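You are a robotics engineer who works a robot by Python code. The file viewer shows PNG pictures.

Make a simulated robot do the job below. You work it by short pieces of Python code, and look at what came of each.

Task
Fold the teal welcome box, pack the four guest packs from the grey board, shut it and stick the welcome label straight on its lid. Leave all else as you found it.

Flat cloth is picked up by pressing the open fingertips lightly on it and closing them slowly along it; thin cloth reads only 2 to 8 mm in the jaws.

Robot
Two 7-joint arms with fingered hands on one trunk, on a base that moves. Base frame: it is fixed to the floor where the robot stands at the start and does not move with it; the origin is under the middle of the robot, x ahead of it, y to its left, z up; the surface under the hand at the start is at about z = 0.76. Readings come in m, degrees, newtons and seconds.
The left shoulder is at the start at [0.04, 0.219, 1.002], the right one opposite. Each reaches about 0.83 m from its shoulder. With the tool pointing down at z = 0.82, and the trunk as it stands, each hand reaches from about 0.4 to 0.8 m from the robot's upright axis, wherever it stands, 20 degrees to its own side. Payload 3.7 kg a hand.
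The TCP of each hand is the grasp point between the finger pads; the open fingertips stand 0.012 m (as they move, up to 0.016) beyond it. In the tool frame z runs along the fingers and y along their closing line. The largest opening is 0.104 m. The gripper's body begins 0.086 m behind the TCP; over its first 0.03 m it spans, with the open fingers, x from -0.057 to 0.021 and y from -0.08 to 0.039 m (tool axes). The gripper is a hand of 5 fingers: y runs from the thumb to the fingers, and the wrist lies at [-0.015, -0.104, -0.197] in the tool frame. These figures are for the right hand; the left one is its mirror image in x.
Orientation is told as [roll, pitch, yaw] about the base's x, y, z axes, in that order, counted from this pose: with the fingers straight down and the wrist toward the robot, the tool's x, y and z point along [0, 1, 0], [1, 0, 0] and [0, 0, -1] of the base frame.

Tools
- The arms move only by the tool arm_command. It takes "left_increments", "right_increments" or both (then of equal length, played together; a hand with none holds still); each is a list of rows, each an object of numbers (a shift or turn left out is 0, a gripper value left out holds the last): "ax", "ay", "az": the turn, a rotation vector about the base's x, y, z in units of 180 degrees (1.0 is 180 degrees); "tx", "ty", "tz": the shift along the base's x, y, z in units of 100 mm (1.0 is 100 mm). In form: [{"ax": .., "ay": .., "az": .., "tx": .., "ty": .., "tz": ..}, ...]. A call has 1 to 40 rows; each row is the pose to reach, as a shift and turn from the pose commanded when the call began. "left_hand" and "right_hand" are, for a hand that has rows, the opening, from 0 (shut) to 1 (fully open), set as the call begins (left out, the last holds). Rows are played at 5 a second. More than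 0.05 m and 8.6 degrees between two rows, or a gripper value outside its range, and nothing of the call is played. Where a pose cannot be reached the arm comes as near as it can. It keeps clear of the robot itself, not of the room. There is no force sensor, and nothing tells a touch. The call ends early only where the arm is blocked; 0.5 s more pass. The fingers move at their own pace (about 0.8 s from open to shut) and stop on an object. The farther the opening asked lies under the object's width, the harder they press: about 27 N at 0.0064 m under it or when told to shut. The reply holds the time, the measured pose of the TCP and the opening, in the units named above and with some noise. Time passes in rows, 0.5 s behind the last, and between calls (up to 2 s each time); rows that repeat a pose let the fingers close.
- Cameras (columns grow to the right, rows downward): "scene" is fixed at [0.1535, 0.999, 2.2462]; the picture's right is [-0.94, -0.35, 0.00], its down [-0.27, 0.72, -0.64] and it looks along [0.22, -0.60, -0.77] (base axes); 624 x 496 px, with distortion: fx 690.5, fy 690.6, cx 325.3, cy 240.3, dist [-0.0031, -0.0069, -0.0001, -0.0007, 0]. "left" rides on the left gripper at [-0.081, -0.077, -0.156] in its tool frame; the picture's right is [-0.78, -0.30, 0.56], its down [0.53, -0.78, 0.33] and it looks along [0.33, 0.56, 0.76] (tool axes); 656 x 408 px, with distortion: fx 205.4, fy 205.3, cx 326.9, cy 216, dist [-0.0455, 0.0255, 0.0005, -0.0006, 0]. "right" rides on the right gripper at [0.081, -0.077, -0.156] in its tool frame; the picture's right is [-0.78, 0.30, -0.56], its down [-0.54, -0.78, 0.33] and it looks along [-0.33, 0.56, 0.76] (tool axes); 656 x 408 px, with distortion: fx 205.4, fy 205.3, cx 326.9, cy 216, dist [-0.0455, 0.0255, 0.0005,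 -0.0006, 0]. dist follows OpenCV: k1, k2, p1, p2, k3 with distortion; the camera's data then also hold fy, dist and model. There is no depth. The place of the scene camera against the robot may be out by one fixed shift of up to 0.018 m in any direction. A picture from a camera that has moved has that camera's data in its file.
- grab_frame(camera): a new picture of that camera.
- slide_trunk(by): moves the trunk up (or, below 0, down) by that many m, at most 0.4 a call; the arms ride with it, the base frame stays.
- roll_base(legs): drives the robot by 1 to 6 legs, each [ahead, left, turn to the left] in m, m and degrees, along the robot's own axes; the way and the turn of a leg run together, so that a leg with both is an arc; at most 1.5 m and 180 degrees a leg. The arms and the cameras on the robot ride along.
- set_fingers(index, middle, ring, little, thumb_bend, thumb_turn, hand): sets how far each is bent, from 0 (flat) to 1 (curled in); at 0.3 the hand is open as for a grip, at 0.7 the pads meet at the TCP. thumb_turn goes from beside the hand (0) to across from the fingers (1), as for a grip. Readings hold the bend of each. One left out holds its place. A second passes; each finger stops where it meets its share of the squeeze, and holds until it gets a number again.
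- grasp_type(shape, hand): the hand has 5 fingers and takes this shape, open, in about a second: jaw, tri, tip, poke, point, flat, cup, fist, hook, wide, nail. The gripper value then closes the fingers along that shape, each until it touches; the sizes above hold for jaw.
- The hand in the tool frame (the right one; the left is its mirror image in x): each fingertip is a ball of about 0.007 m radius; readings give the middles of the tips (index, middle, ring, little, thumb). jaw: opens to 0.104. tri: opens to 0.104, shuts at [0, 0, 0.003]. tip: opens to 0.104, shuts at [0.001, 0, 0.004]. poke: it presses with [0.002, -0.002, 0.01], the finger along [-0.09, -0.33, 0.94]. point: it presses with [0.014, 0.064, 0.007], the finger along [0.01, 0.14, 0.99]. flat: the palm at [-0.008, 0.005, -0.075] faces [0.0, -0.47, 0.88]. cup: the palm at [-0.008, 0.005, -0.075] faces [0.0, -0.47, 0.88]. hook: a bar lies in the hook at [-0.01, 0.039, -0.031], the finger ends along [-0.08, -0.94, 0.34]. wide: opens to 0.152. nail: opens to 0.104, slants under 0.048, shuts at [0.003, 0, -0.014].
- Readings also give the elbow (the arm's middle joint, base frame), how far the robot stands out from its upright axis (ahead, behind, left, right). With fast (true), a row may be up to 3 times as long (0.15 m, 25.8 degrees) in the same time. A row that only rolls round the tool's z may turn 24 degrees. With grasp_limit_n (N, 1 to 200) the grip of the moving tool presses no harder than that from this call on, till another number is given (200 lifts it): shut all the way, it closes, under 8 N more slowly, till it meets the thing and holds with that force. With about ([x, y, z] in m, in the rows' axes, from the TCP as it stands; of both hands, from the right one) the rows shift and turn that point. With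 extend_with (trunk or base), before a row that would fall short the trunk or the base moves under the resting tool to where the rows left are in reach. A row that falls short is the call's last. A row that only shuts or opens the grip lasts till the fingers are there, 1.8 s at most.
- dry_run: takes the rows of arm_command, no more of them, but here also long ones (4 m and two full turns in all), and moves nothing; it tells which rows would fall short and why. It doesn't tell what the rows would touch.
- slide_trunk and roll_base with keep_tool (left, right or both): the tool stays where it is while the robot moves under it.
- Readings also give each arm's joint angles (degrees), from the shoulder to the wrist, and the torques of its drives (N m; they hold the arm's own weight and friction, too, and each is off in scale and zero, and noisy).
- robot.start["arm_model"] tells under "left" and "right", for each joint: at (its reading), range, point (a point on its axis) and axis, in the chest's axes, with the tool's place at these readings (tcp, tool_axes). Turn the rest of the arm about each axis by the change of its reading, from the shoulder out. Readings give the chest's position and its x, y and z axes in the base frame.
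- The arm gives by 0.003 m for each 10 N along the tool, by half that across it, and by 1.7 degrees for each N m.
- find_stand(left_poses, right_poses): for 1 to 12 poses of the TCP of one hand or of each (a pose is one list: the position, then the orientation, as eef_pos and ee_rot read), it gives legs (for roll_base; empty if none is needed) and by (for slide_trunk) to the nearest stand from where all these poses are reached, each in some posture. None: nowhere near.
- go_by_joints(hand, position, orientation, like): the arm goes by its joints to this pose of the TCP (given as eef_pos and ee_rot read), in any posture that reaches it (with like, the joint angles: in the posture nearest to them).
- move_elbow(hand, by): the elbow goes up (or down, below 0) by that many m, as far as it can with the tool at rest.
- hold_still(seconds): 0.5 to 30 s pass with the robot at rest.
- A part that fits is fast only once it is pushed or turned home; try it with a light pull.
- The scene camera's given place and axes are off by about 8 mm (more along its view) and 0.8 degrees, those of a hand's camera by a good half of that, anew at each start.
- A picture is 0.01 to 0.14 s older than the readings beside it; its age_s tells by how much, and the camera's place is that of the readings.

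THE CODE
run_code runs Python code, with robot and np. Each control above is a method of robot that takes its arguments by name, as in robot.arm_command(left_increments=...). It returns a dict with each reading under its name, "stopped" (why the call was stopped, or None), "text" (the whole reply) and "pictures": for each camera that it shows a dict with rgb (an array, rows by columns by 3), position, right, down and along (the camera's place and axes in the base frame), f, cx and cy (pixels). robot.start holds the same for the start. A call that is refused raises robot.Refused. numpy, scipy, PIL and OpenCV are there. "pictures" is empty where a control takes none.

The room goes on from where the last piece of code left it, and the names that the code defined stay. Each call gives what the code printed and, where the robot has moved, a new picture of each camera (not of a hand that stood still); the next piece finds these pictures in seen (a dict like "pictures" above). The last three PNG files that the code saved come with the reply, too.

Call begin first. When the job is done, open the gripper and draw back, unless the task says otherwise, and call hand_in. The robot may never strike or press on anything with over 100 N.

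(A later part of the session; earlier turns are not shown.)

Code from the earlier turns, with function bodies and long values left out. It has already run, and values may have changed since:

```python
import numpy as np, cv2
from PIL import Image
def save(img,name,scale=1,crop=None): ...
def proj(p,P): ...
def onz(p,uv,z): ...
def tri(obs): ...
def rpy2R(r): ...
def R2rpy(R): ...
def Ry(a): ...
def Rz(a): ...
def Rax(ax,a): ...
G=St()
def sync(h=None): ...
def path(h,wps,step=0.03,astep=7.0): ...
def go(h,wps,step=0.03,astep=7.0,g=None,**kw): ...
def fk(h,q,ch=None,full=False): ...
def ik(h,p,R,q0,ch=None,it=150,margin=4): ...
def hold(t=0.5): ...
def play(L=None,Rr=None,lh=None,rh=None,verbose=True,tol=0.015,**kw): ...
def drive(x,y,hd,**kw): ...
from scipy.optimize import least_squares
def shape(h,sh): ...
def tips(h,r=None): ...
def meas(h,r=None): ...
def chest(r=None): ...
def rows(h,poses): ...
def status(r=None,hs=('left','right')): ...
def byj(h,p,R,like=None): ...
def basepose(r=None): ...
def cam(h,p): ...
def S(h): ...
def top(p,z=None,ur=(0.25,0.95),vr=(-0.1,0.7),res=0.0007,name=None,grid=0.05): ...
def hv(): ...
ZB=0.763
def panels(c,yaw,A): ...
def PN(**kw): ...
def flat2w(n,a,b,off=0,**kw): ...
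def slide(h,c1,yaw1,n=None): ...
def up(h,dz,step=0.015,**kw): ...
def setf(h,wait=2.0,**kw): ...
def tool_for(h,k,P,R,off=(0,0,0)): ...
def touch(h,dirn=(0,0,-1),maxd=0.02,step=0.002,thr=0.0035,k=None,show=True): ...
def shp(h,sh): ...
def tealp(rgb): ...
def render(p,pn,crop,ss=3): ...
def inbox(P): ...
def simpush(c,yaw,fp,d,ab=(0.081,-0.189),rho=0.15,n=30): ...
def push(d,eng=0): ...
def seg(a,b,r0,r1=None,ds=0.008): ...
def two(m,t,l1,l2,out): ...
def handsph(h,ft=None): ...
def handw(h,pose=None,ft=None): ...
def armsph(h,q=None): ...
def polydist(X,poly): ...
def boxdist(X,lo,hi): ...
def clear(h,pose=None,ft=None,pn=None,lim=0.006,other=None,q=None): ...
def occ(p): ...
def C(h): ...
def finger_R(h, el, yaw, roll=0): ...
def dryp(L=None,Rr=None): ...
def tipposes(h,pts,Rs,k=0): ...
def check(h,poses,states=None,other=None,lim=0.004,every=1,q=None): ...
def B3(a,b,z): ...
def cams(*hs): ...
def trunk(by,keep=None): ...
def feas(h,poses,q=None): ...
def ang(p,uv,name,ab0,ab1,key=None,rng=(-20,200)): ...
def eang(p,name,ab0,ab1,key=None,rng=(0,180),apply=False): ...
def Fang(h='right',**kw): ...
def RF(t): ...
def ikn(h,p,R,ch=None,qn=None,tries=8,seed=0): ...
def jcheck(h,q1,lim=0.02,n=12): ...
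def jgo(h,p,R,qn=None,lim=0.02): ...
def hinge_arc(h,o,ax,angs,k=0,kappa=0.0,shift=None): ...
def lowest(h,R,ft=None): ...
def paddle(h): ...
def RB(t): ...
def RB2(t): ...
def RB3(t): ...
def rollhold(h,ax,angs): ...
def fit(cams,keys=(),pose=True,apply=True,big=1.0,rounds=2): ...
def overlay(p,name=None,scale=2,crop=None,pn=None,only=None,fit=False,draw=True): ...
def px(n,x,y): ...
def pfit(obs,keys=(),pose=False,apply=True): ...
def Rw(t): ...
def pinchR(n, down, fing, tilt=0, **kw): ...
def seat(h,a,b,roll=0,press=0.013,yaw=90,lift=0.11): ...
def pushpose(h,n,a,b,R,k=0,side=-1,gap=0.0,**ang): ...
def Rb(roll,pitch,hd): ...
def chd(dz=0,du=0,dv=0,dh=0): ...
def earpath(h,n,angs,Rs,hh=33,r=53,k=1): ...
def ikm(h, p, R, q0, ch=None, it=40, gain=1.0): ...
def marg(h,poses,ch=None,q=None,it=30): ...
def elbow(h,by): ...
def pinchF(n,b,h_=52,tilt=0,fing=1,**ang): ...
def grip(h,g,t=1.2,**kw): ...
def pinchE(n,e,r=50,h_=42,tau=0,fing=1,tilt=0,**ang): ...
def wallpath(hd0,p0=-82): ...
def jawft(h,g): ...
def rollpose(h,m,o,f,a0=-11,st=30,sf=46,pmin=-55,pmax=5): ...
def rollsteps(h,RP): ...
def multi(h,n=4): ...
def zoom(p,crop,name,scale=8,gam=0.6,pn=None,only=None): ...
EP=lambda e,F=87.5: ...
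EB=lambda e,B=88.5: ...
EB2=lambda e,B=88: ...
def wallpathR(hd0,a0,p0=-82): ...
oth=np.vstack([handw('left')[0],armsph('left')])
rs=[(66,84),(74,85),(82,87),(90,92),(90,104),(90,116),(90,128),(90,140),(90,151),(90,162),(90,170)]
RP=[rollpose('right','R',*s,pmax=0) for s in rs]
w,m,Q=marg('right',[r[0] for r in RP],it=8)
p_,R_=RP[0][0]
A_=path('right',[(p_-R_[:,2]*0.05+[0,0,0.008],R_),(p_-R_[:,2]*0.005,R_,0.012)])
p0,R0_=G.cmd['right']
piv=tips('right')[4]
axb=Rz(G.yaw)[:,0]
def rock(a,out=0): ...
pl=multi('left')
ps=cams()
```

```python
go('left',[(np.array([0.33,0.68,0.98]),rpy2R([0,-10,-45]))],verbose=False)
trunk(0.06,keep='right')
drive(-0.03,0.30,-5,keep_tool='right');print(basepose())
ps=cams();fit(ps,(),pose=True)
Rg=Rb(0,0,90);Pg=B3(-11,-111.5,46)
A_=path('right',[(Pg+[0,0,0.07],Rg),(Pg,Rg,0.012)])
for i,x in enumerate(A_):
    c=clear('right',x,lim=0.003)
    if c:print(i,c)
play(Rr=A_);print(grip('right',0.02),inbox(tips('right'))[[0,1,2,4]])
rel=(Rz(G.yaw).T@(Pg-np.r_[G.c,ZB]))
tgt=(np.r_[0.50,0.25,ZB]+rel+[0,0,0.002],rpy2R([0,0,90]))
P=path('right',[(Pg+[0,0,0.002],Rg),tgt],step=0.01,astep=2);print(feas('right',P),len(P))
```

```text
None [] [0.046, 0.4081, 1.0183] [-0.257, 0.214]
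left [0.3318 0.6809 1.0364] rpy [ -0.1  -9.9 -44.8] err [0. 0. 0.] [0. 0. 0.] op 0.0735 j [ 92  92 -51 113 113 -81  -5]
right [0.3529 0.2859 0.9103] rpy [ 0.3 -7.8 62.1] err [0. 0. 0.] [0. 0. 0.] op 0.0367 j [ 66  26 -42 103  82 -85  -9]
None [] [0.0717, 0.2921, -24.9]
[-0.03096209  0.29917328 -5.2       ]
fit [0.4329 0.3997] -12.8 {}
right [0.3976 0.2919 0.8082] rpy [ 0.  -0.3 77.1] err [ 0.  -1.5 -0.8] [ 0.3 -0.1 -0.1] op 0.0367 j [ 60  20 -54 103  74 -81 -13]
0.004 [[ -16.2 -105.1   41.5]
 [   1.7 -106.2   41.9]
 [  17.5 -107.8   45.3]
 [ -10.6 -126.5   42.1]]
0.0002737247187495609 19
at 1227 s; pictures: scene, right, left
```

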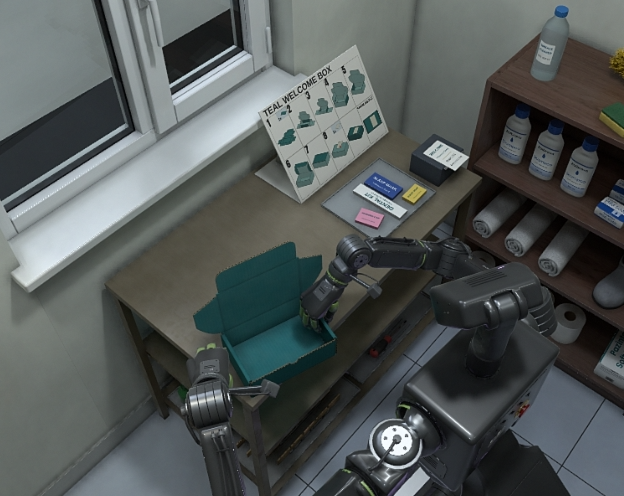

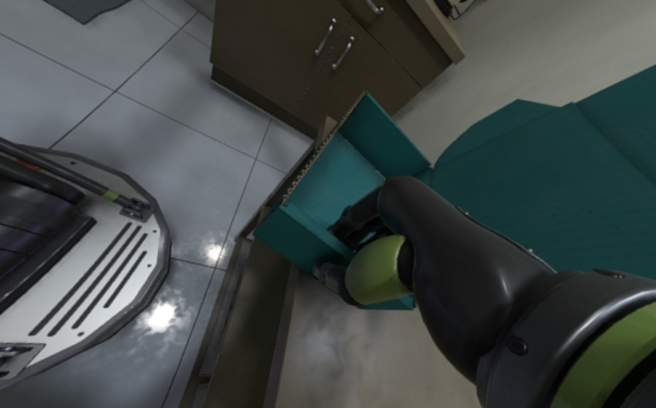

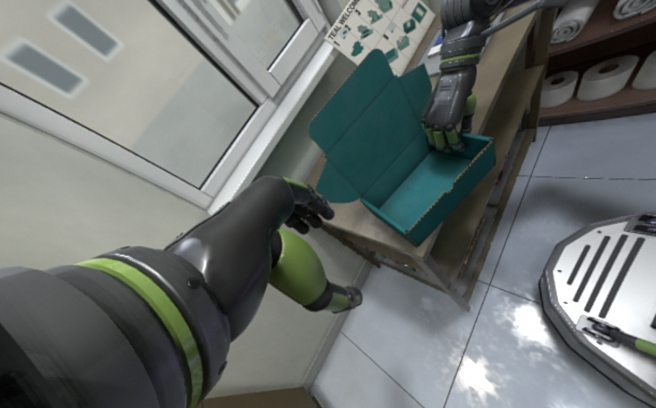

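```python
go('right',[(Pg+[0,0,0.004],Rg)],verbose=False)
go('right',[(tgt[0]+[0,0,0.002],tgt[1])],step=0.01,astep=2)
go('right',[(tgt[0]-[0,0,0.002],tgt[1])],step=0.002)
grip('right',0.3);up('right',0.08)
G.c=np.array([0.50,0.25]);G.yaw=-3
ps=cams();fit(ps,(),pose=True,big=2.0);overlay(ps[0],'a_scene.png',fit=True);overlay(ps[1],'b_left.png',fit=True);overlay(ps[2],'c_right.png',fit=True)
```

```text
right [0.4895 0.1392 0.8141] rpy [ 0.1 -0.1 90.1] err [0.5 0.7 1.1] [0.1 0.1 0.1] op 0.0037 j [ 66  27 -47  73  91 -92 -56]
right [0.4883 0.1381 0.8095] rpy [ 0.   0.  90.1] err [-0.7 -0.4  0.5] [0.  0.  0.1] op 0.0033 j [ 66  27 -47  73  91 -92 -57]
right [0.4884 0.1389 0.8884] rpy [ 0.   0.  90.1] err [-0.6  0.4 -0.6] [0.  0.  0.1] op 0.0305 j [ 74  25 -44  72  93 -99 -51]
fit [0.5124 0.2469] -5.3 {}
at 1237 s; pictures: scene, right, a_scene.png, b_left.png, c_right.png
```

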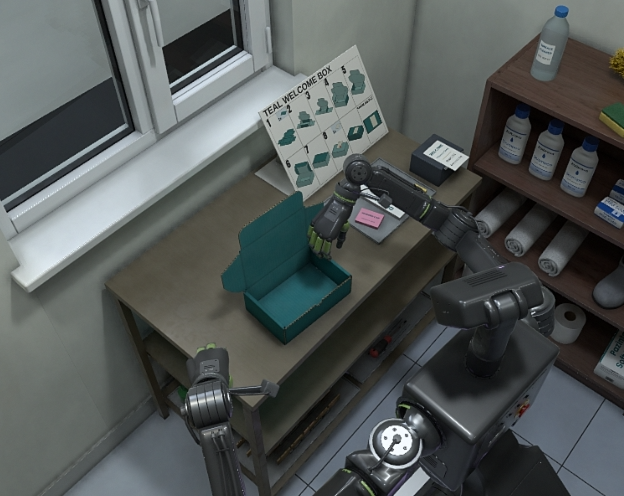

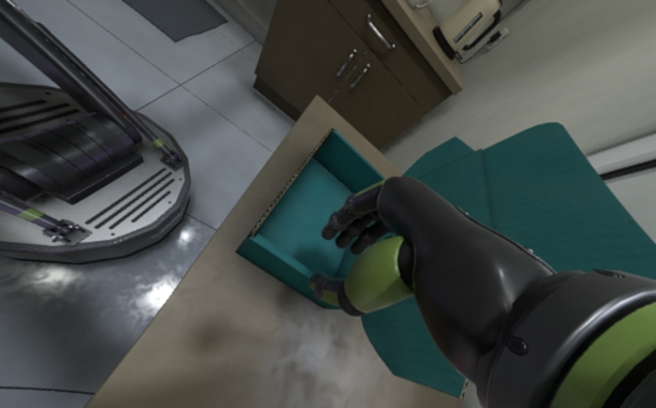

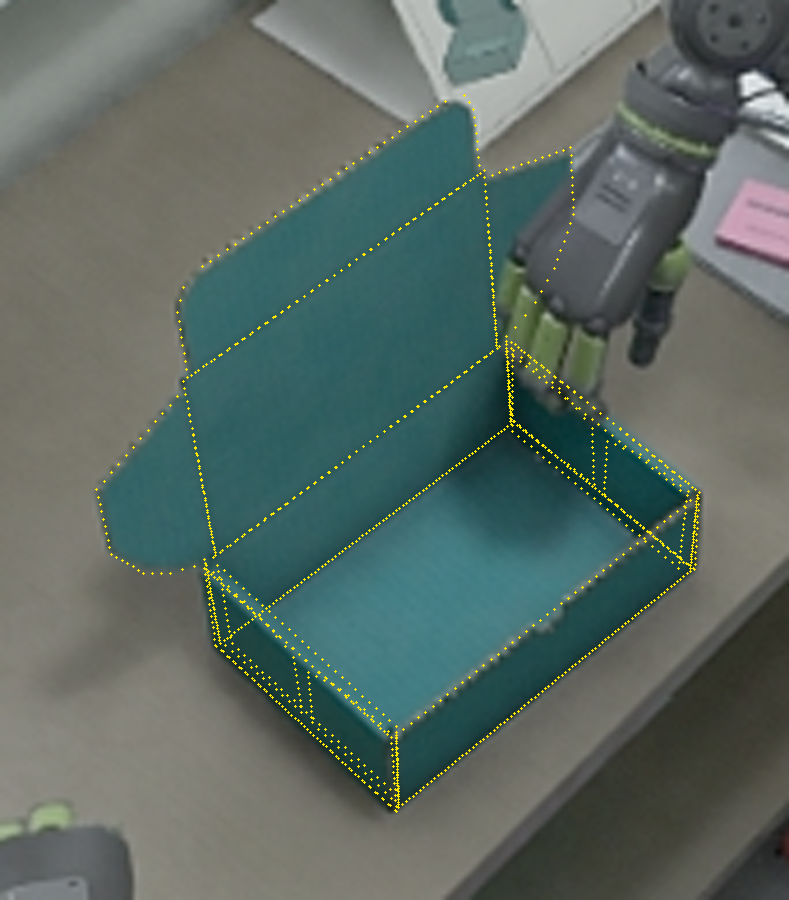

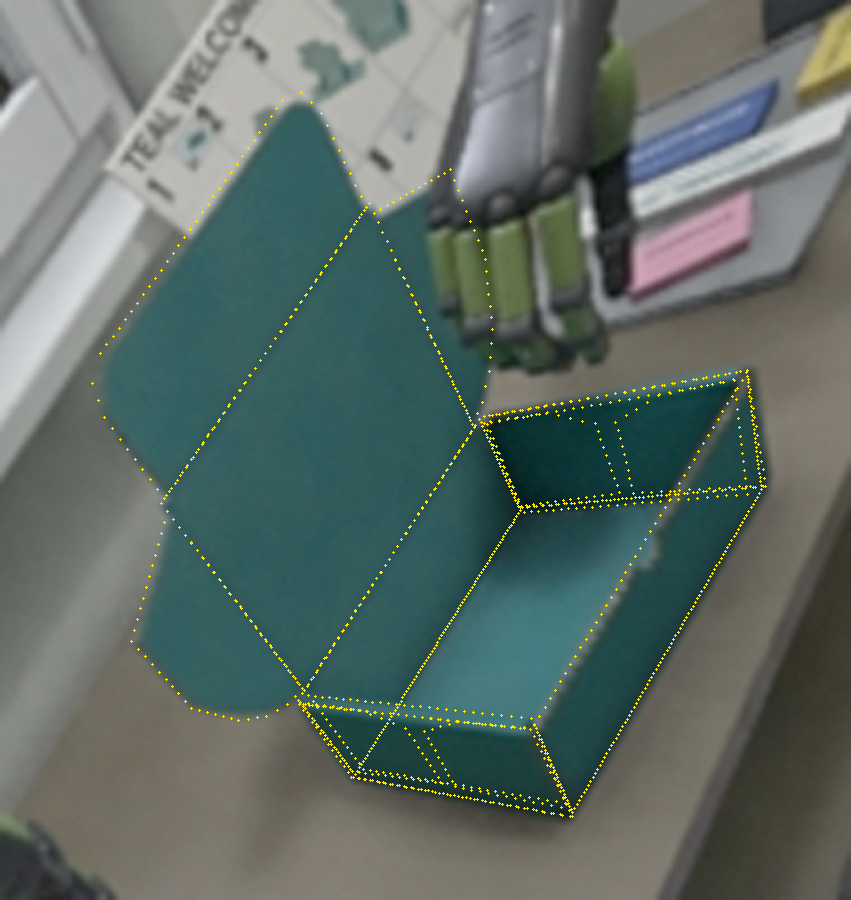

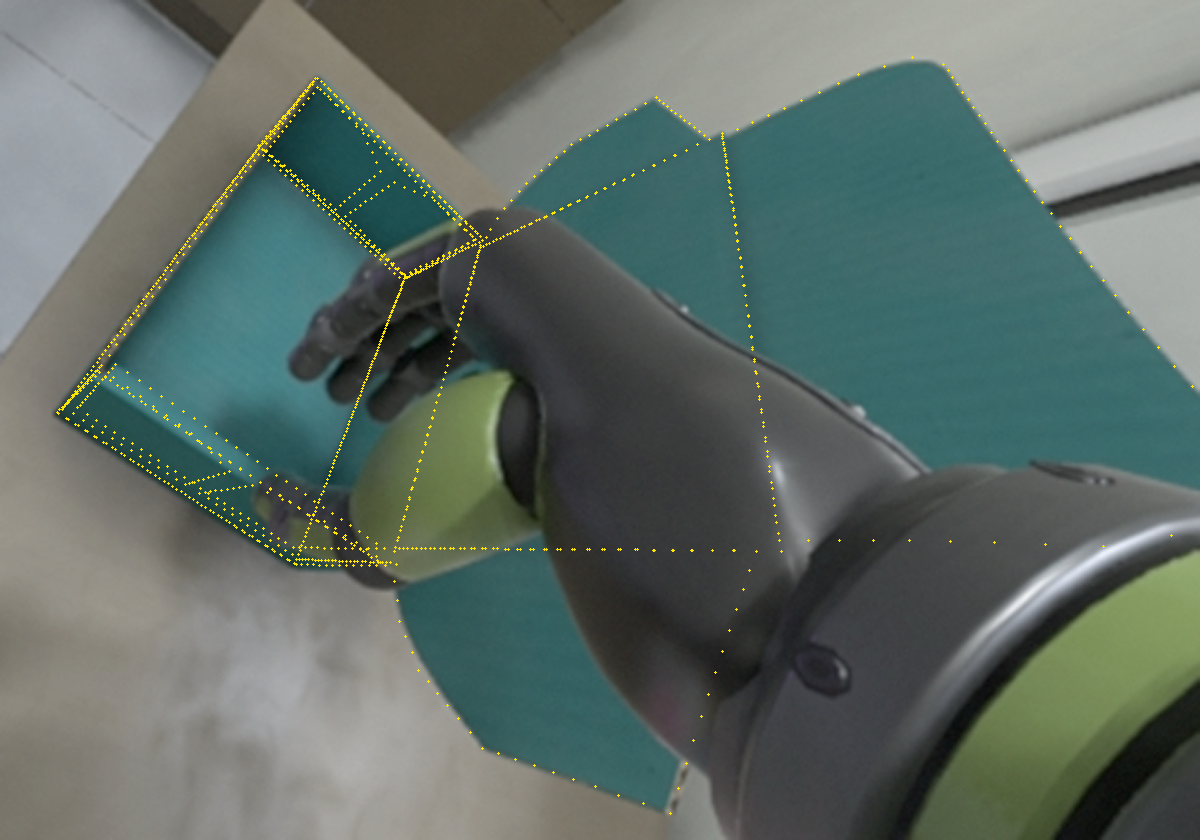

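```python
go('right',[(np.array([0.42,0.08,0.95]),rpy2R([0,0,40]))],verbose=False)
drive(-0.02,0.13,-8,keep_tool='right');print(basepose());status()
def safe(h,wps,lim=0.02,run=True,skip=(),**kw):
    A_=path(h,wps);oh='left' if h=='right' else 'right';oth=np.vstack([handw(oh)[0],armsph(oh)])
    q=np.array(G.last[h+'_joint angles']);worst={};w=0
    for i,p_ in enumerate(A_):
        q,e=ik(h,p_[0],p_[1],q,margin=2);w=max(w,e)
        for k,v in clear(h,p_,other=oth,q=q,lim=lim).items():
            if not k.startswith(tuple(skip)) or not skip: worst[k]=min(worst.get(k,999),v)
    if worst or w>0.002:print('safe:',round(w,4),worst)
    assert w<0.002 and (not worst or min(worst.values())>1)
    if run: return play(**{'L' if h=='left' else 'Rr':A_},**kw)
safe('right',[(np.array([0.47,-0.12,0.95]),rpy2R([0,0,10])),(np.array([0.48,-0.26,0.92]),rpy2R([0,10,0]))])
v1=multi('right');print(G.last['right_elbow']);save(v1['rgb'],'a_v1.png',2)
```

```text
None [] [0.0255, 0.1267, -27.7]
[-0.01870247  0.12788025 -8.        ]
left [0.3924 0.4331 1.0356] rpy [ -0.1 -10.  -41.7] err [0. 0. 0.] [0. 0. 0.] op 0.0735 j [ 92  92 -51 113 113 -81  -5]
right [0.4205 0.0816 0.9494] rpy [-0.3  0.2 40.1] err [0. 0. 0.] [0. 0. 0.] op 0.0305 j [ 81  20 -53 108  70 -94  30]
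right [ 0.4814 -0.2579  0.9202] rpy [-0.1  9.9  0.4] err [1.4 2.1 0.2] [-0.1 -0.1  0.4] op 0.0305 j [ 77  49 -47  87  68 -96  19]
[0.0446, -0.3926, 0.9838]
at 1247 s; pictures: scene, right, left, a_v1.png
```

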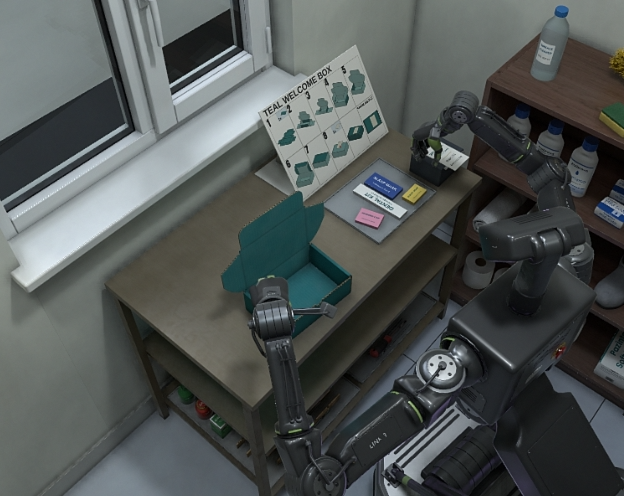

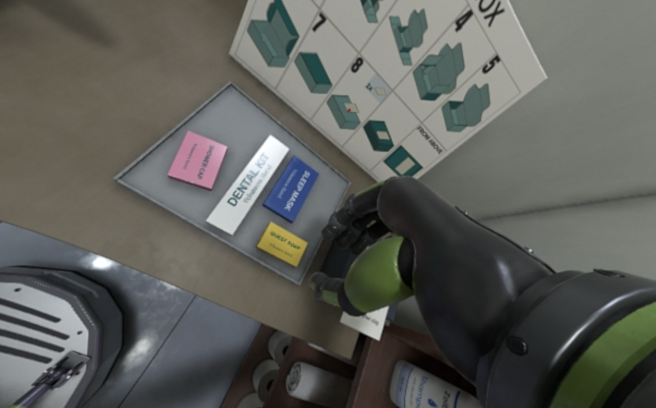

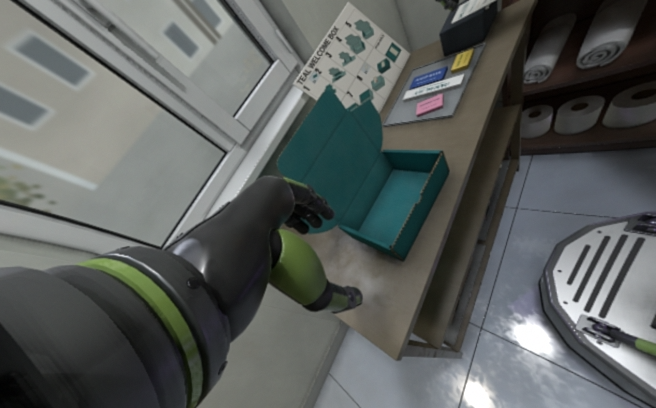

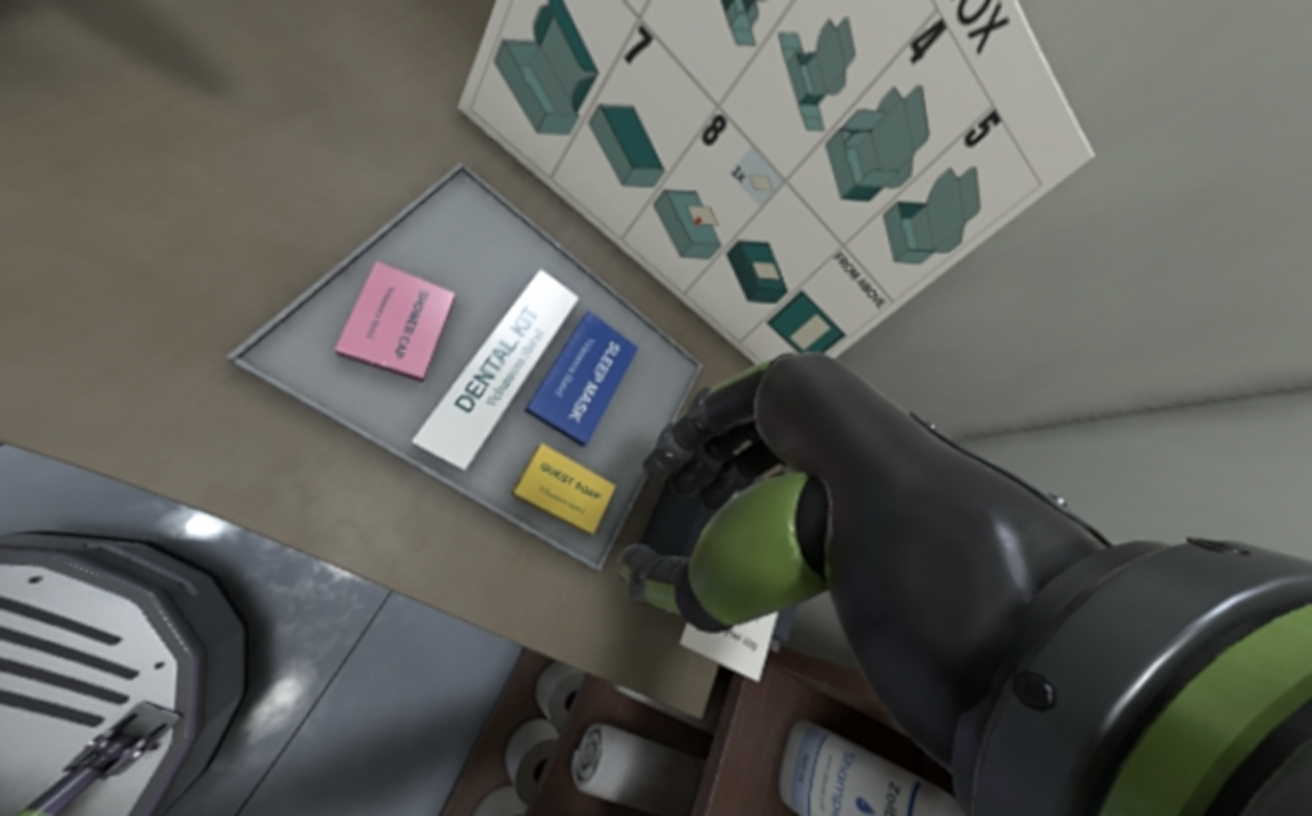

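```python
safe('right',[(np.array([0.45,-0.24,0.86]),rpy2R([0,-35,10]))])
v2=multi('right');print(G.last['right_elbow'])
zoom(v1,(150,110,330,280),'a_v1.png',scale=6.5,gam=0.8)
uv=proj(v2,np.array([[0.47,-0.04,0.76],[0.69,-0.04,0.76],[0.69,-0.31,0.79],[0.47,-0.31,0.76]]));print(uv)
zoom(v2,(int(uv[:,0].min()),int(uv[:,1].min()),int(uv[:,0].max()),int(uv[:,1].max())),'b_v2.png',scale=6.5,gam=0.8)
```

```text
right [ 0.4511 -0.2397  0.8589] rpy [  0.1 -35.2  10.1] err [ 1.1  0.3 -1.1] [ 0.1 -0.2  0.2] op 0.0305 j [ 25  80 -32 121  35 -24  48]
[-0.1456, -0.3817, 0.969]
[[111.05249969 194.93663238]
 [226.46853715 167.56235702]
 [340.03592052 236.24492154]
 [323.84490811 332.28315062]]
at 1249 s; pictures: scene, right, a_v1.png, b_v2.png
```

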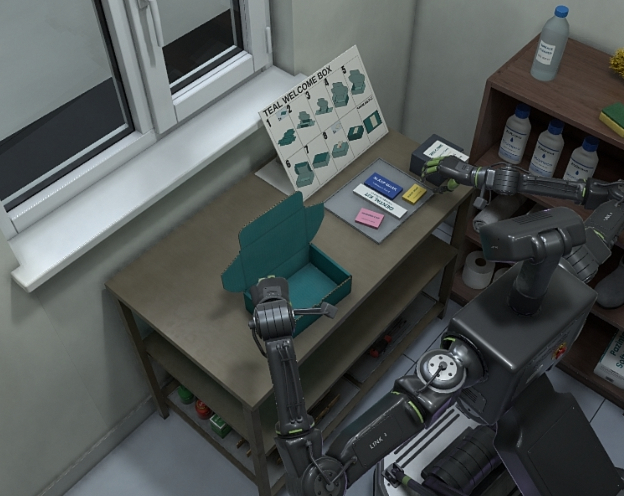

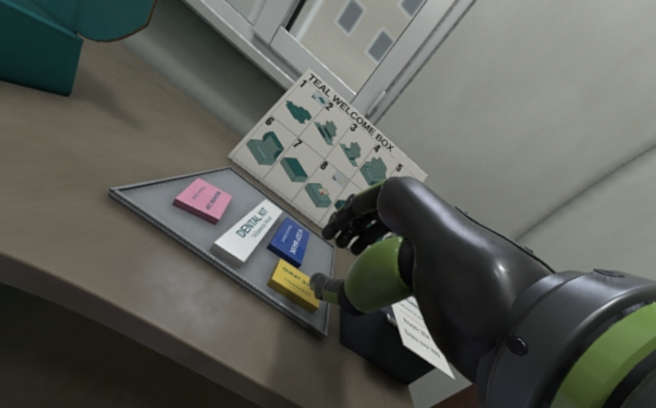

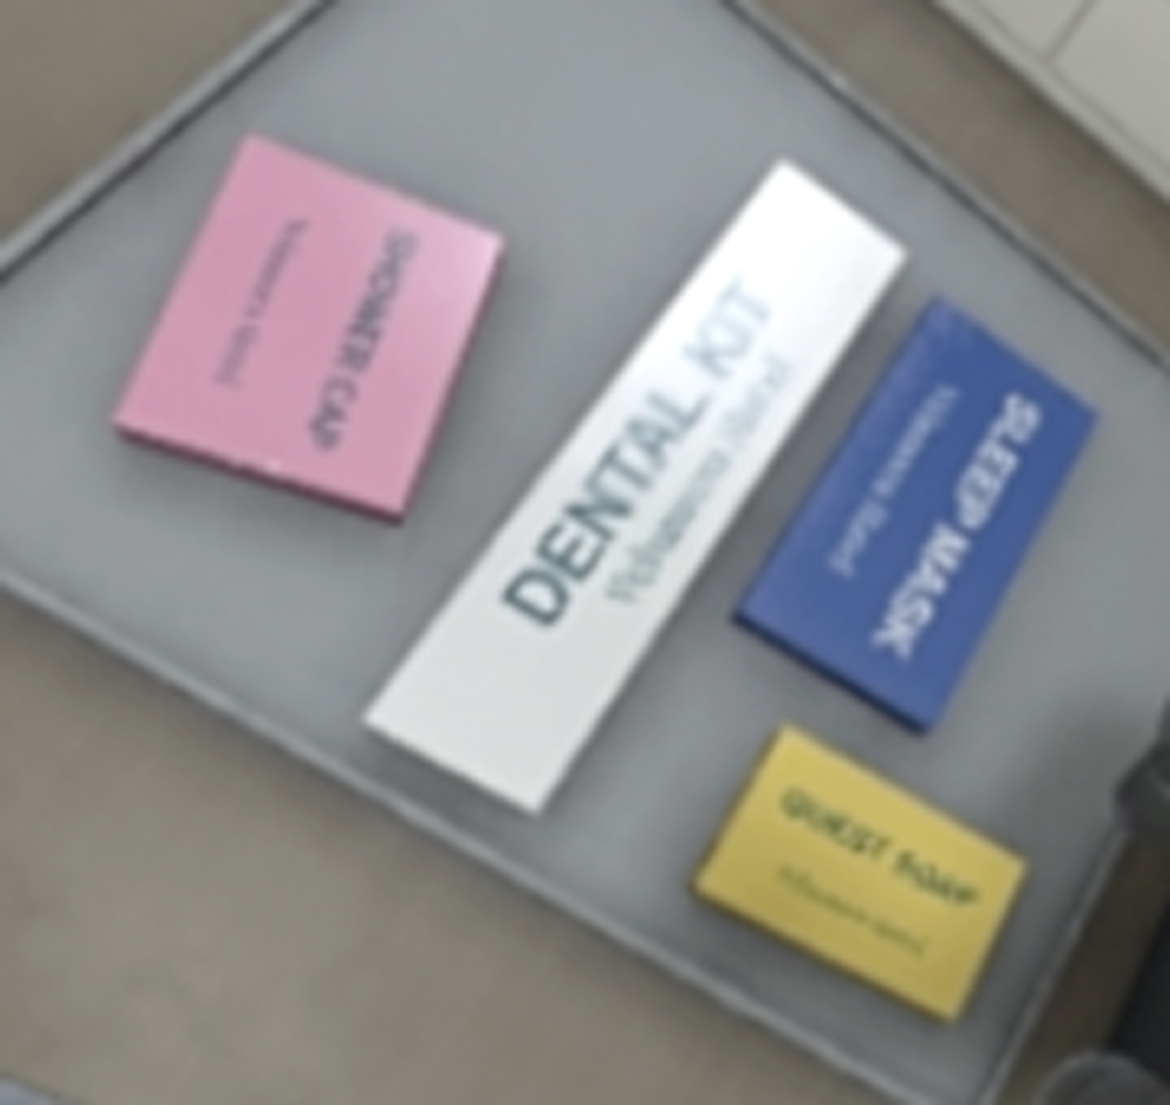

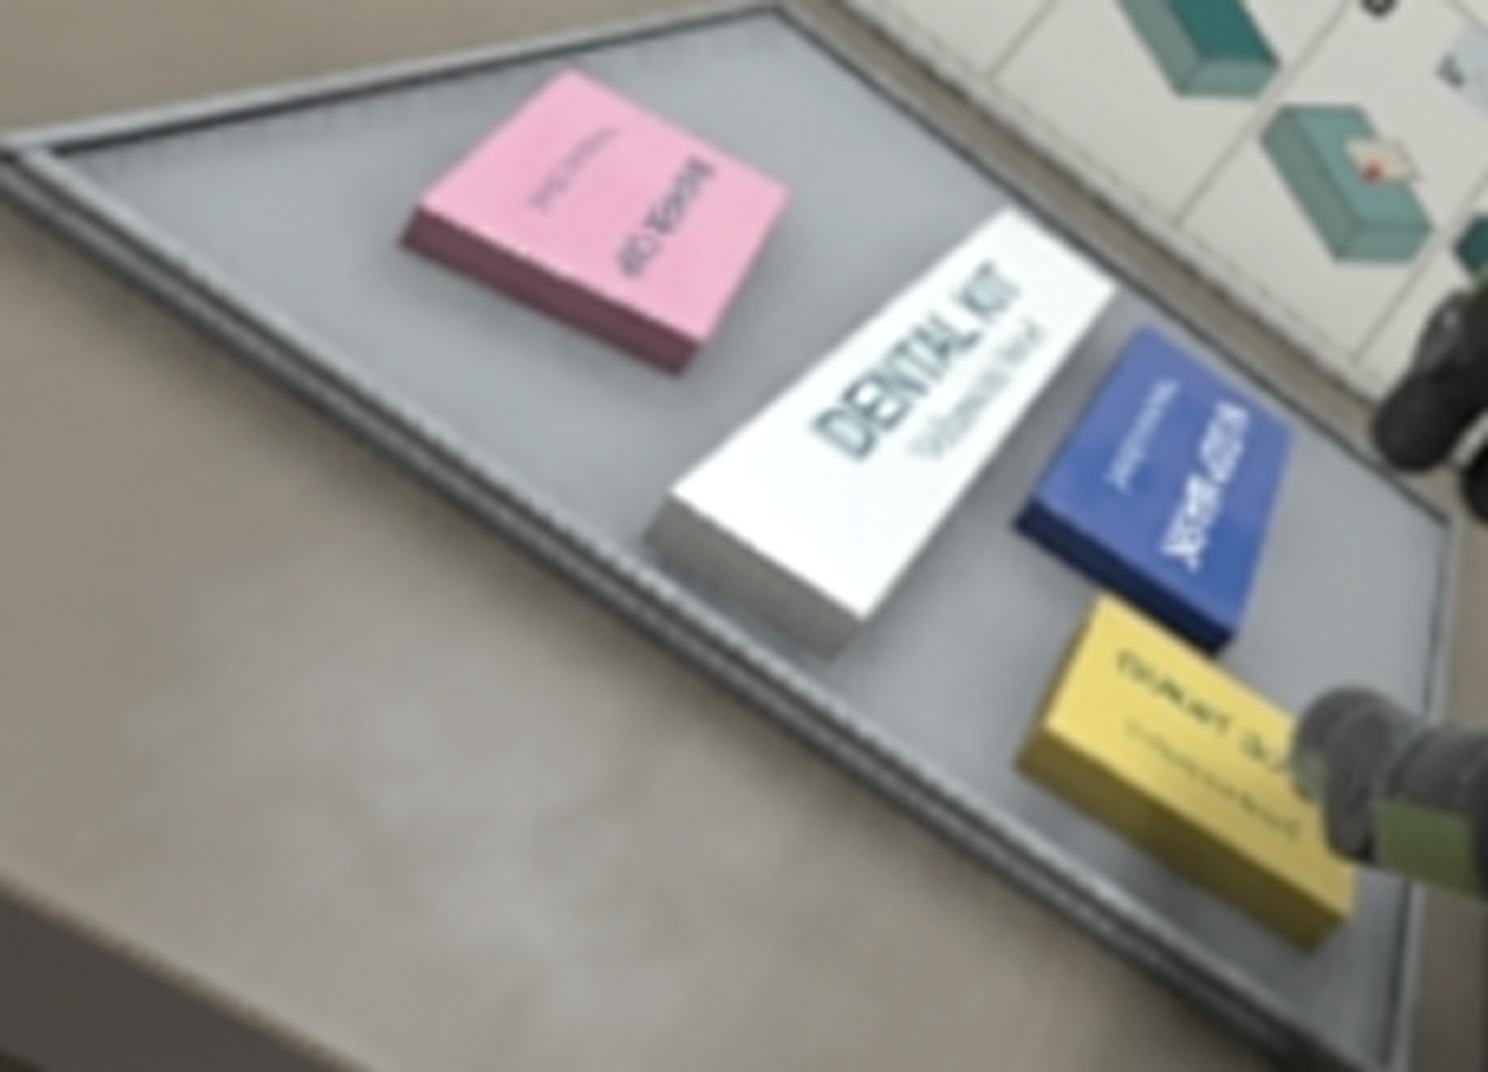

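```python
corn={'cap':dict(a=[(112,420),(403,513),(506,237),(250,132)],b=[(417,206),(698,343),(790,188),(568,68)],lo=[(398,241),(679,376)]),
'kit':dict(a=[(363,717),(540,814),(907,253),(783,158)],b=[(669,493),(864,619),(1117,287),(1007,208)],lo=[(645,541),(830,662)]),
'mask':dict(a=[(735,609),(931,727),(1100,412),(938,294)],b=[(1029,497),(1236,632),(1296,430),(1146,324)],lo=[(1012,528),(1217,656)]),
'soap':dict(a=[(693,886),(951,1023),(1028,865),(786,724)],b=[(1042,723),(1350,916),None,(1101,593)],lo=[(1016,767),(1316,952)])}
def cub(x):
    u,v,yw,L,Wd,z0,z1=x;c=np.array([[-L/2,Wd/2],[-L/2,-Wd/2],[L/2,-Wd/2],[L/2,Wd/2]])@Rz(yw)[:2,:2].T+[u,v]
    return np.c_[c,[z1]*4],np.c_[c,[z0]*4]
PK={}
for k,o in corn.items():
    def res_(x):
        T,Bt=cub(x);r=[]
        for n in 'ab':
            for i,q in enumerate(o[n]):
                if q: p,uv=px(n,*q);r+=list(proj(p,T[i])[0]-uv)
        for i,q in enumerate(o['lo']): p,uv=px('b',*q);r+=list(proj(p,Bt[i])[0]-uv)
        return r
    s=least_squares(res_,[0.55,-0.18,0,0.08,0.05,0.765,0.78]);PK[k]=s.x;print(k,np.round(s.x,4),'h',round(s.x[6]-s.x[5],4),'rms',np.round(np.std(s.fun),2))
for q in((15,148),(775,5),(1452,518)): print(onz(*px('b',*q),0.77))
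print(tri([px('b',15,148),(v1,np.array([230,357])/2)]),tri([px('b',775,5),(v1,np.array([461,166])/2)]),tri([px('b',1452,518),(v1,np.array([700,365])/2)]))
```

```text
cap [ 0.5455 -0.0905 15.926   0.0713  0.0521  0.7639  0.7729] h 0.009 rms 0.29
kit [ 0.5638 -0.1626  0.805   0.1722  0.0381  0.7632  0.7749] h 0.0117 rms 0.27
mask [ 0.5945 -0.2212  1.003   0.106   0.0547  0.7645  0.7731] h 0.0086 rms 0.34
soap [ 0.5022 -0.2528  1.5847  0.0425  0.0688  0.7648  0.7759] h 0.0111 rms 0.32
[[ 0.46689882 -0.0421705   0.77      ]]
[[ 0.67791977 -0.04947944  0.77      ]]
[[ 0.67317662 -0.31003492  0.77      ]]
(array([ 0.47050014, -0.03908659,  0.76658109]), [array([-0.2, -0.1]), array([0.2, 0.1])]) (array([ 0.68928367, -0.04575379,  0.76503643]), [array([0.1, 0.1]), array([-0.1, -0.1])]) (array([ 0.68075886, -0.3137333 ,  0.76688352]), [array([0.5, 0.2]), array([-0.5, -0.4])])
at 1249 s; pictures: none, as the robot has not moved
```

```python
safe('right',[(np.array([0.45,-0.12,0.93]),rpy2R([0,-5,30]))])
def Rpk(hd,lean=0):  # lean: top of the hand toward the index side
    return rpy2R([0,0,hd])@Ry(-lean)
print(np.round(Rpk(90,10)@[0,0,-1],2))
def tests(lean):
    return {'cap106':(np.array([0.5455,-0.0905,0.775]),Rpk(106,lean)),'cap16':(np.array([0.5455,-0.0905,0.775]),Rpk(16)),'kit':(np.array([0.525,-0.163,0.775]),Rpk(91,lean)),'mask':(np.array([0.575,-0.221,0.775]),Rpk(91,lean)),'soap':(np.array([0.502,-0.26,0.775]),Rpk(1.6)),'box':(B3(0,36,20),Rb(0,0,0)),'box2':(B3(0,-45,120),Rb(0,0,0))}
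for u,v,hd,z in((0.03,0.10,0,1.0),(0.03,0.12,10,1.0),(0.03,0.14,20,1.0),(0.03,0.08,10,1.05),(0.0,0.12,20,1.05)):
  for lean in(0,10):
    ch=(np.array([u,v,z]),Rz(hd));o={}
    for k,ps_ in tests(lean).items():
        w,m,Q=marg('right',[ps_],ch,q=[80,30,-70,80,100,-75,-20],it=40);el=fk('right',Q[0],ch,True)[2][3]
        o[k]=(m if w<0.002 else -int(w*1000),round(float(el[1]),2))
    print(u,v,hd,z,lean,o)
```

```text
right [ 0.4491 -0.1226  0.9301] rpy [-0.1 -5.1 30.1] err [-0.9 -2.6  0.1] [-0.  -0.1  0.1] op 0.0305 j [ 71  51 -45 109  78 -81  13]
[-0.17  0.    0.98]
0.03 0.1 0 1.0 0 {'cap106': (31, -0.31), 'cap16': (33, -0.36), 'kit': (36, -0.36), 'mask': (27, -0.34), 'soap': (30, -0.43), 'box': (7, -0.01), 'box2': (22, -0.09)}
0.03 0.1 0 1.0 10 {'cap106': (39, -0.33), 'cap16': (33, -0.36), 'kit': (43, -0.38), 'mask': (36, -0.36), 'soap': (30, -0.43), 'box': (7, -0.01), 'box2': (22, -0.09)}
0.03 0.12 10 1.0 0 {'cap106': (32, -0.32), 'cap16': (26, -0.36), 'kit': (36, -0.36), 'mask': (28, -0.34), 'soap': (26, -0.4), 'box': (22, -0.01), 'box2': (31, -0.09)}
0.03 0.12 10 1.0 10 {'cap106': (39, -0.34), 'cap16': (26, -0.36), 'kit': (46, -0.38), 'mask': (36, -0.36), 'soap': (26, -0.4), 'box': (22, -0.01), 'box2': (31, -0.09)}
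0.03 0.14 20 1.0 0 {'cap106': (32, -0.31), 'cap16': (19, -0.35), 'kit': (37, -0.34), 'mask': (28, -0.33), 'soap': (25, -0.36), 'box': (29, -0.0), 'box2': (28, -0.09)}
0.03 0.14 20 1.0 10 {'cap106': (43, -0.33), 'cap16': (19, -0.35), 'kit': (37, -0.36), 'mask': (35, -0.34), 'soap': (25, -0.36), 'box': (29, -0.0), 'box2': (28, -0.09)}
0.03 0.08 10 1.05 0 {'cap106': (38, -0.34), 'cap16': (27, -0.38), 'kit': (44, -0.39), 'mask': (35, -0.37), 'soap': (23, -0.44), 'box': (15, -0.01), 'box2': (29, -0.09)}
0.03 0.08 10 1.05 10 {'cap106': (45, -0.36), 'cap16': (27, -0.38), 'kit': (46, -0.41), 'mask': (44, -0.39), 'soap': (23, -0.44), 'box': (15, -0.01), 'box2': (29, -0.09)}
0.0 0.12 20 1.05 0 {'cap106': (35, -0.3), 'cap16': (27, -0.35), 'kit': (41, -0.35), 'mask': (31, -0.32), 'soap': (29, -0.38), 'box': (30, -0.01), 'box2': (29, -0.09)}
0.0 0.12 20 1.05 10 {'cap106': (45, -0.33), 'cap16': (27, -0.35), 'kit': (38, -0.36), 'mask': (40, -0.34), 'soap': (29, -0.38), 'box': (30, -0.01), 'box2': (29, -0.09)}
at 1251 s; pictures: scene, right
```

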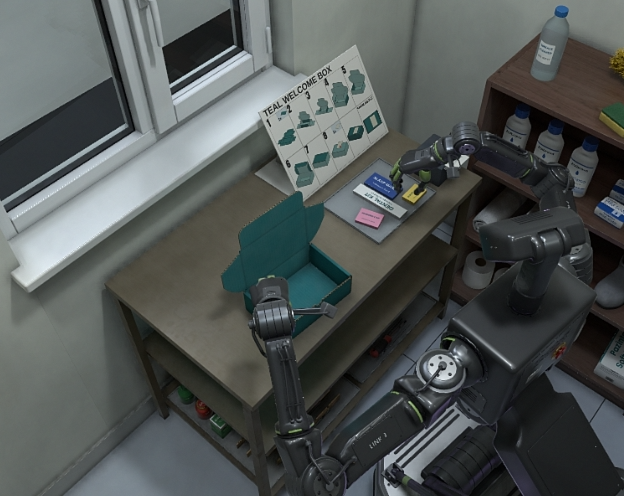

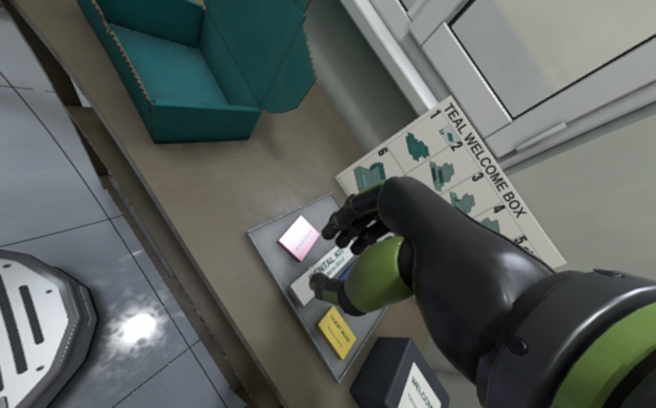

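```python
safe('left',[(np.array([0.41,0.56,0.98]),rpy2R([0,-10,-55]))])
drive(0.01,0.14,20,keep_tool='both');print(basepose());status()
shp('right','tri')
def gval(w): return (w)/0.104
grip('right',gval(0.052+0.012),t=1.5);print(np.array(G.last['right_fingertips']),G.last['right_opening'])
x=PK['cap'];Rg=Rpk(x[2]+90);Pg=np.array([x[0],x[1],0.764+0.0075+0.0035])
safe('right',[(Pg+[0,0,0.05],Rg)],skip=('table',))
def drawpk(p,name,crop,scale=4,pts=None):
    im=overlay(p,None,scale=scale,crop=crop,draw=False)
    for k,x in PK.items():
        for T in cub(x)[1:][::-1]+cub(x)[:1]:
            uv=(proj(p,T)-crop[:2]+0.5)*scale-0.5
            for q in uv: 
                if np.abs(q).max()<4000: cv2.circle(im,(int(q[0]),int(q[1])),3,(255,0,0),-1)
    if pts is not None:
        for q in (proj(p,pts)-crop[:2]+0.5)*scale-0.5: cv2.circle(im,(int(q[0]),int(q[1])),4,(0,255,0),-1)
    Image.fromarray(im).save(name);G.ov[name[0]]=(p,np.array(crop[:2]),scale)
drawpk(C('right'),'a_r.png',(180,130,460,390))
```

```text
left [0.4105 0.5594 0.9831] rpy [ -0.1  -9.9 -54.9] err [ 0.5 -0.6  3.1] [0.  0.1 0.1] op 0.0734 j [ 85  96 -59  88 126 -86 -47]
None [] [0.0578, 0.1291, -0.2]
[ 0.010898    0.14102795 19.5       ]
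left [0.412  0.5561 0.9823] rpy [  0.1  -9.8 -54.9] err [0. 0. 0.] [0. 0. 0.] op 0.0734 j [ 92  54 -65  75 120 -86 -47]
right [ 0.4483 -0.1224  0.9298] rpy [ 0.2 -5.4 30.2] err [0. 0. 0.] [0. 0. 0.] op 0.0305 j [ 64 118 -50 131 104 -52  10]
[[ 0.0088  0.0394  0.0046]
 [-0.0088  0.0385  0.0034]
 [-0.0255 -0.0072 -0.0556]
 [-0.0373 -0.008  -0.0622]
 [ 0.0003 -0.0381  0.0028]] 0.065
right [ 0.545  -0.0891  0.8259] rpy [  0.   -0.3 106. ] err [-0.5  1.4  0.9] [0.3 0.1 0.1] op 0.065 j [ 65  73 -56  82 118 -91 -76]
at 1268 s; pictures: scene, right, left, a_r.png
```

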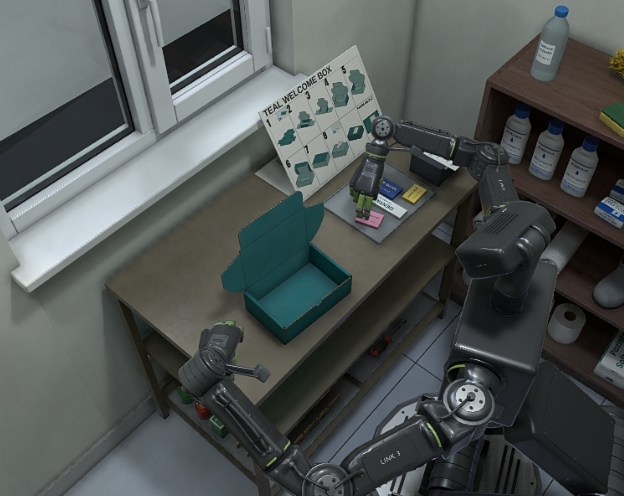

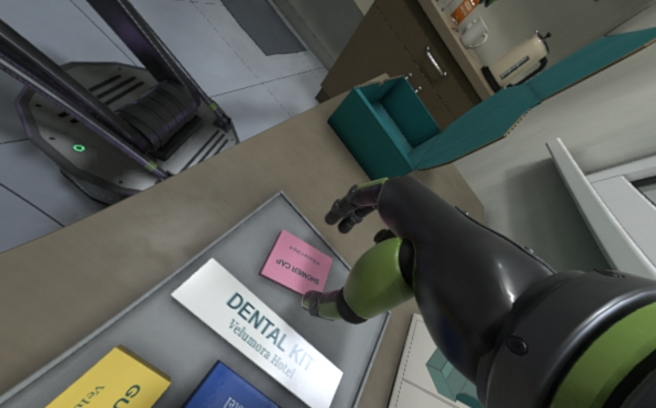

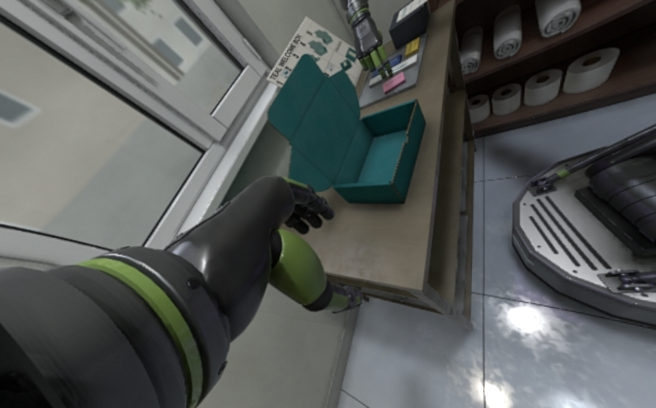

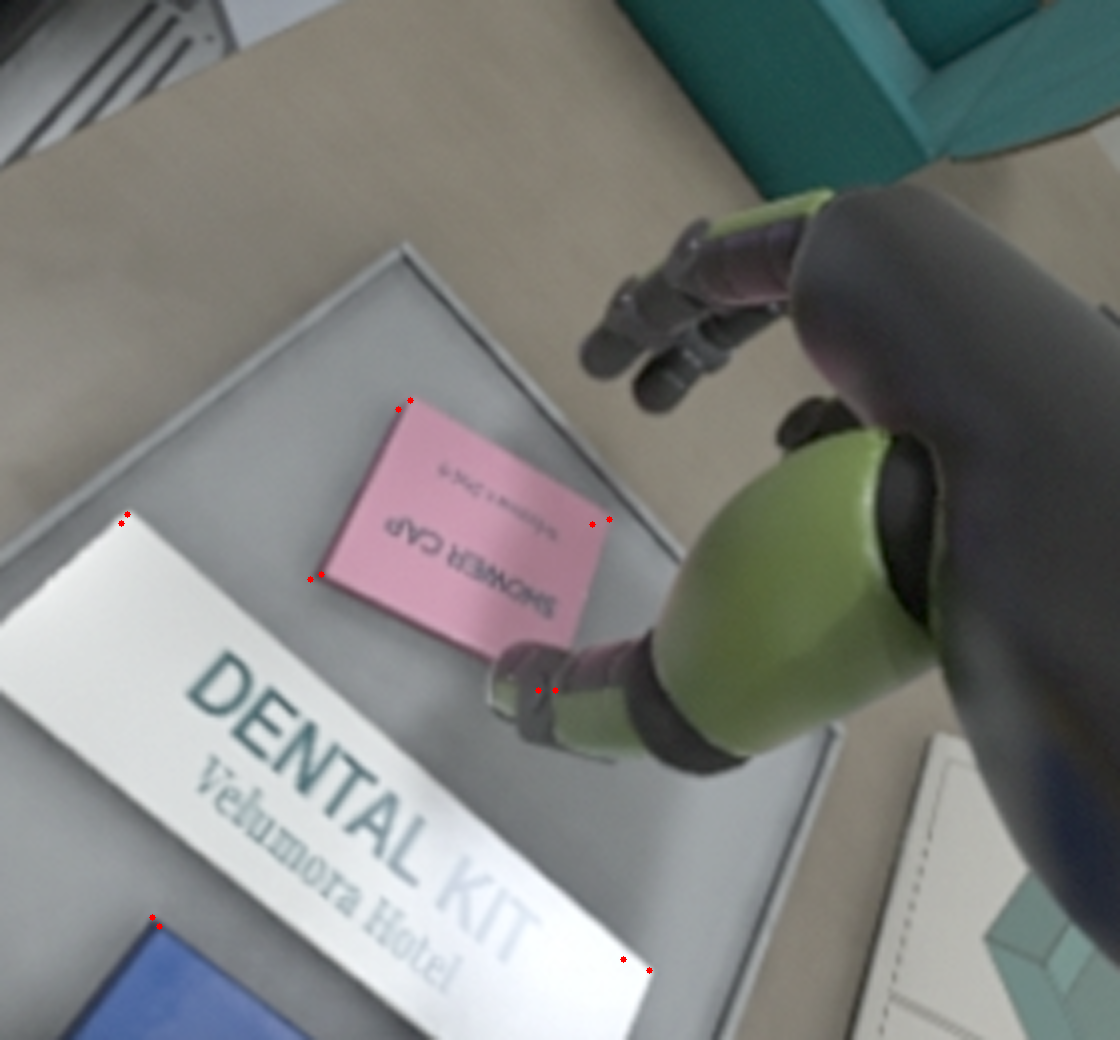

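```python
def pick(h,Pxy,R,w,zt=0.7706,force=10):
    ft=np.array(G.last[h+'_fingertips'])[[0,1,4]];dz=-(ft@R.T)[:,2].mean()
    P=np.r_[Pxy,zt+dz];go(h,[(P+[0,0,0.012],R,0.015)],verbose=False);hold(0.5)
    e=meas(h)[0]-G.cmd[h][0];P=P-e*[1,1,0.5]
    go(h,[(P,R,0.004)],verbose=False);hold(0.5);print('tips z',np.round(tips(h)[[0,1,4],2],4),np.round((meas(h)[0]-G.cmd[h][0])*1000,1))
    print('grip',grip(h,max(0,gval(w-0.008)),t=1.5,grasp_limit_n=force),np.round(tips(h)[[0,1,4]],4))
    up(h,0.012,step=0.004,verbose=False);up(h,0.04,step=0.012,verbose=False);print('lifted',G.last[h+'_opening'])
pick('right',Pg[:2],Rg,0.052)
drawpk(C('right'),'a_r.png',(180,130,460,390))
```

```text
tips z [0.7736 0.7749 0.7748] [-1.5  1.5  3.4]
grip 0.0468 [[ 0.5279 -0.0616  0.775 ]
 [ 0.5451 -0.0562  0.7748]
 [ 0.5529 -0.119   0.7761]]
lifted 0.0466
at 1275 s; pictures: scene, right, a_r.png
```

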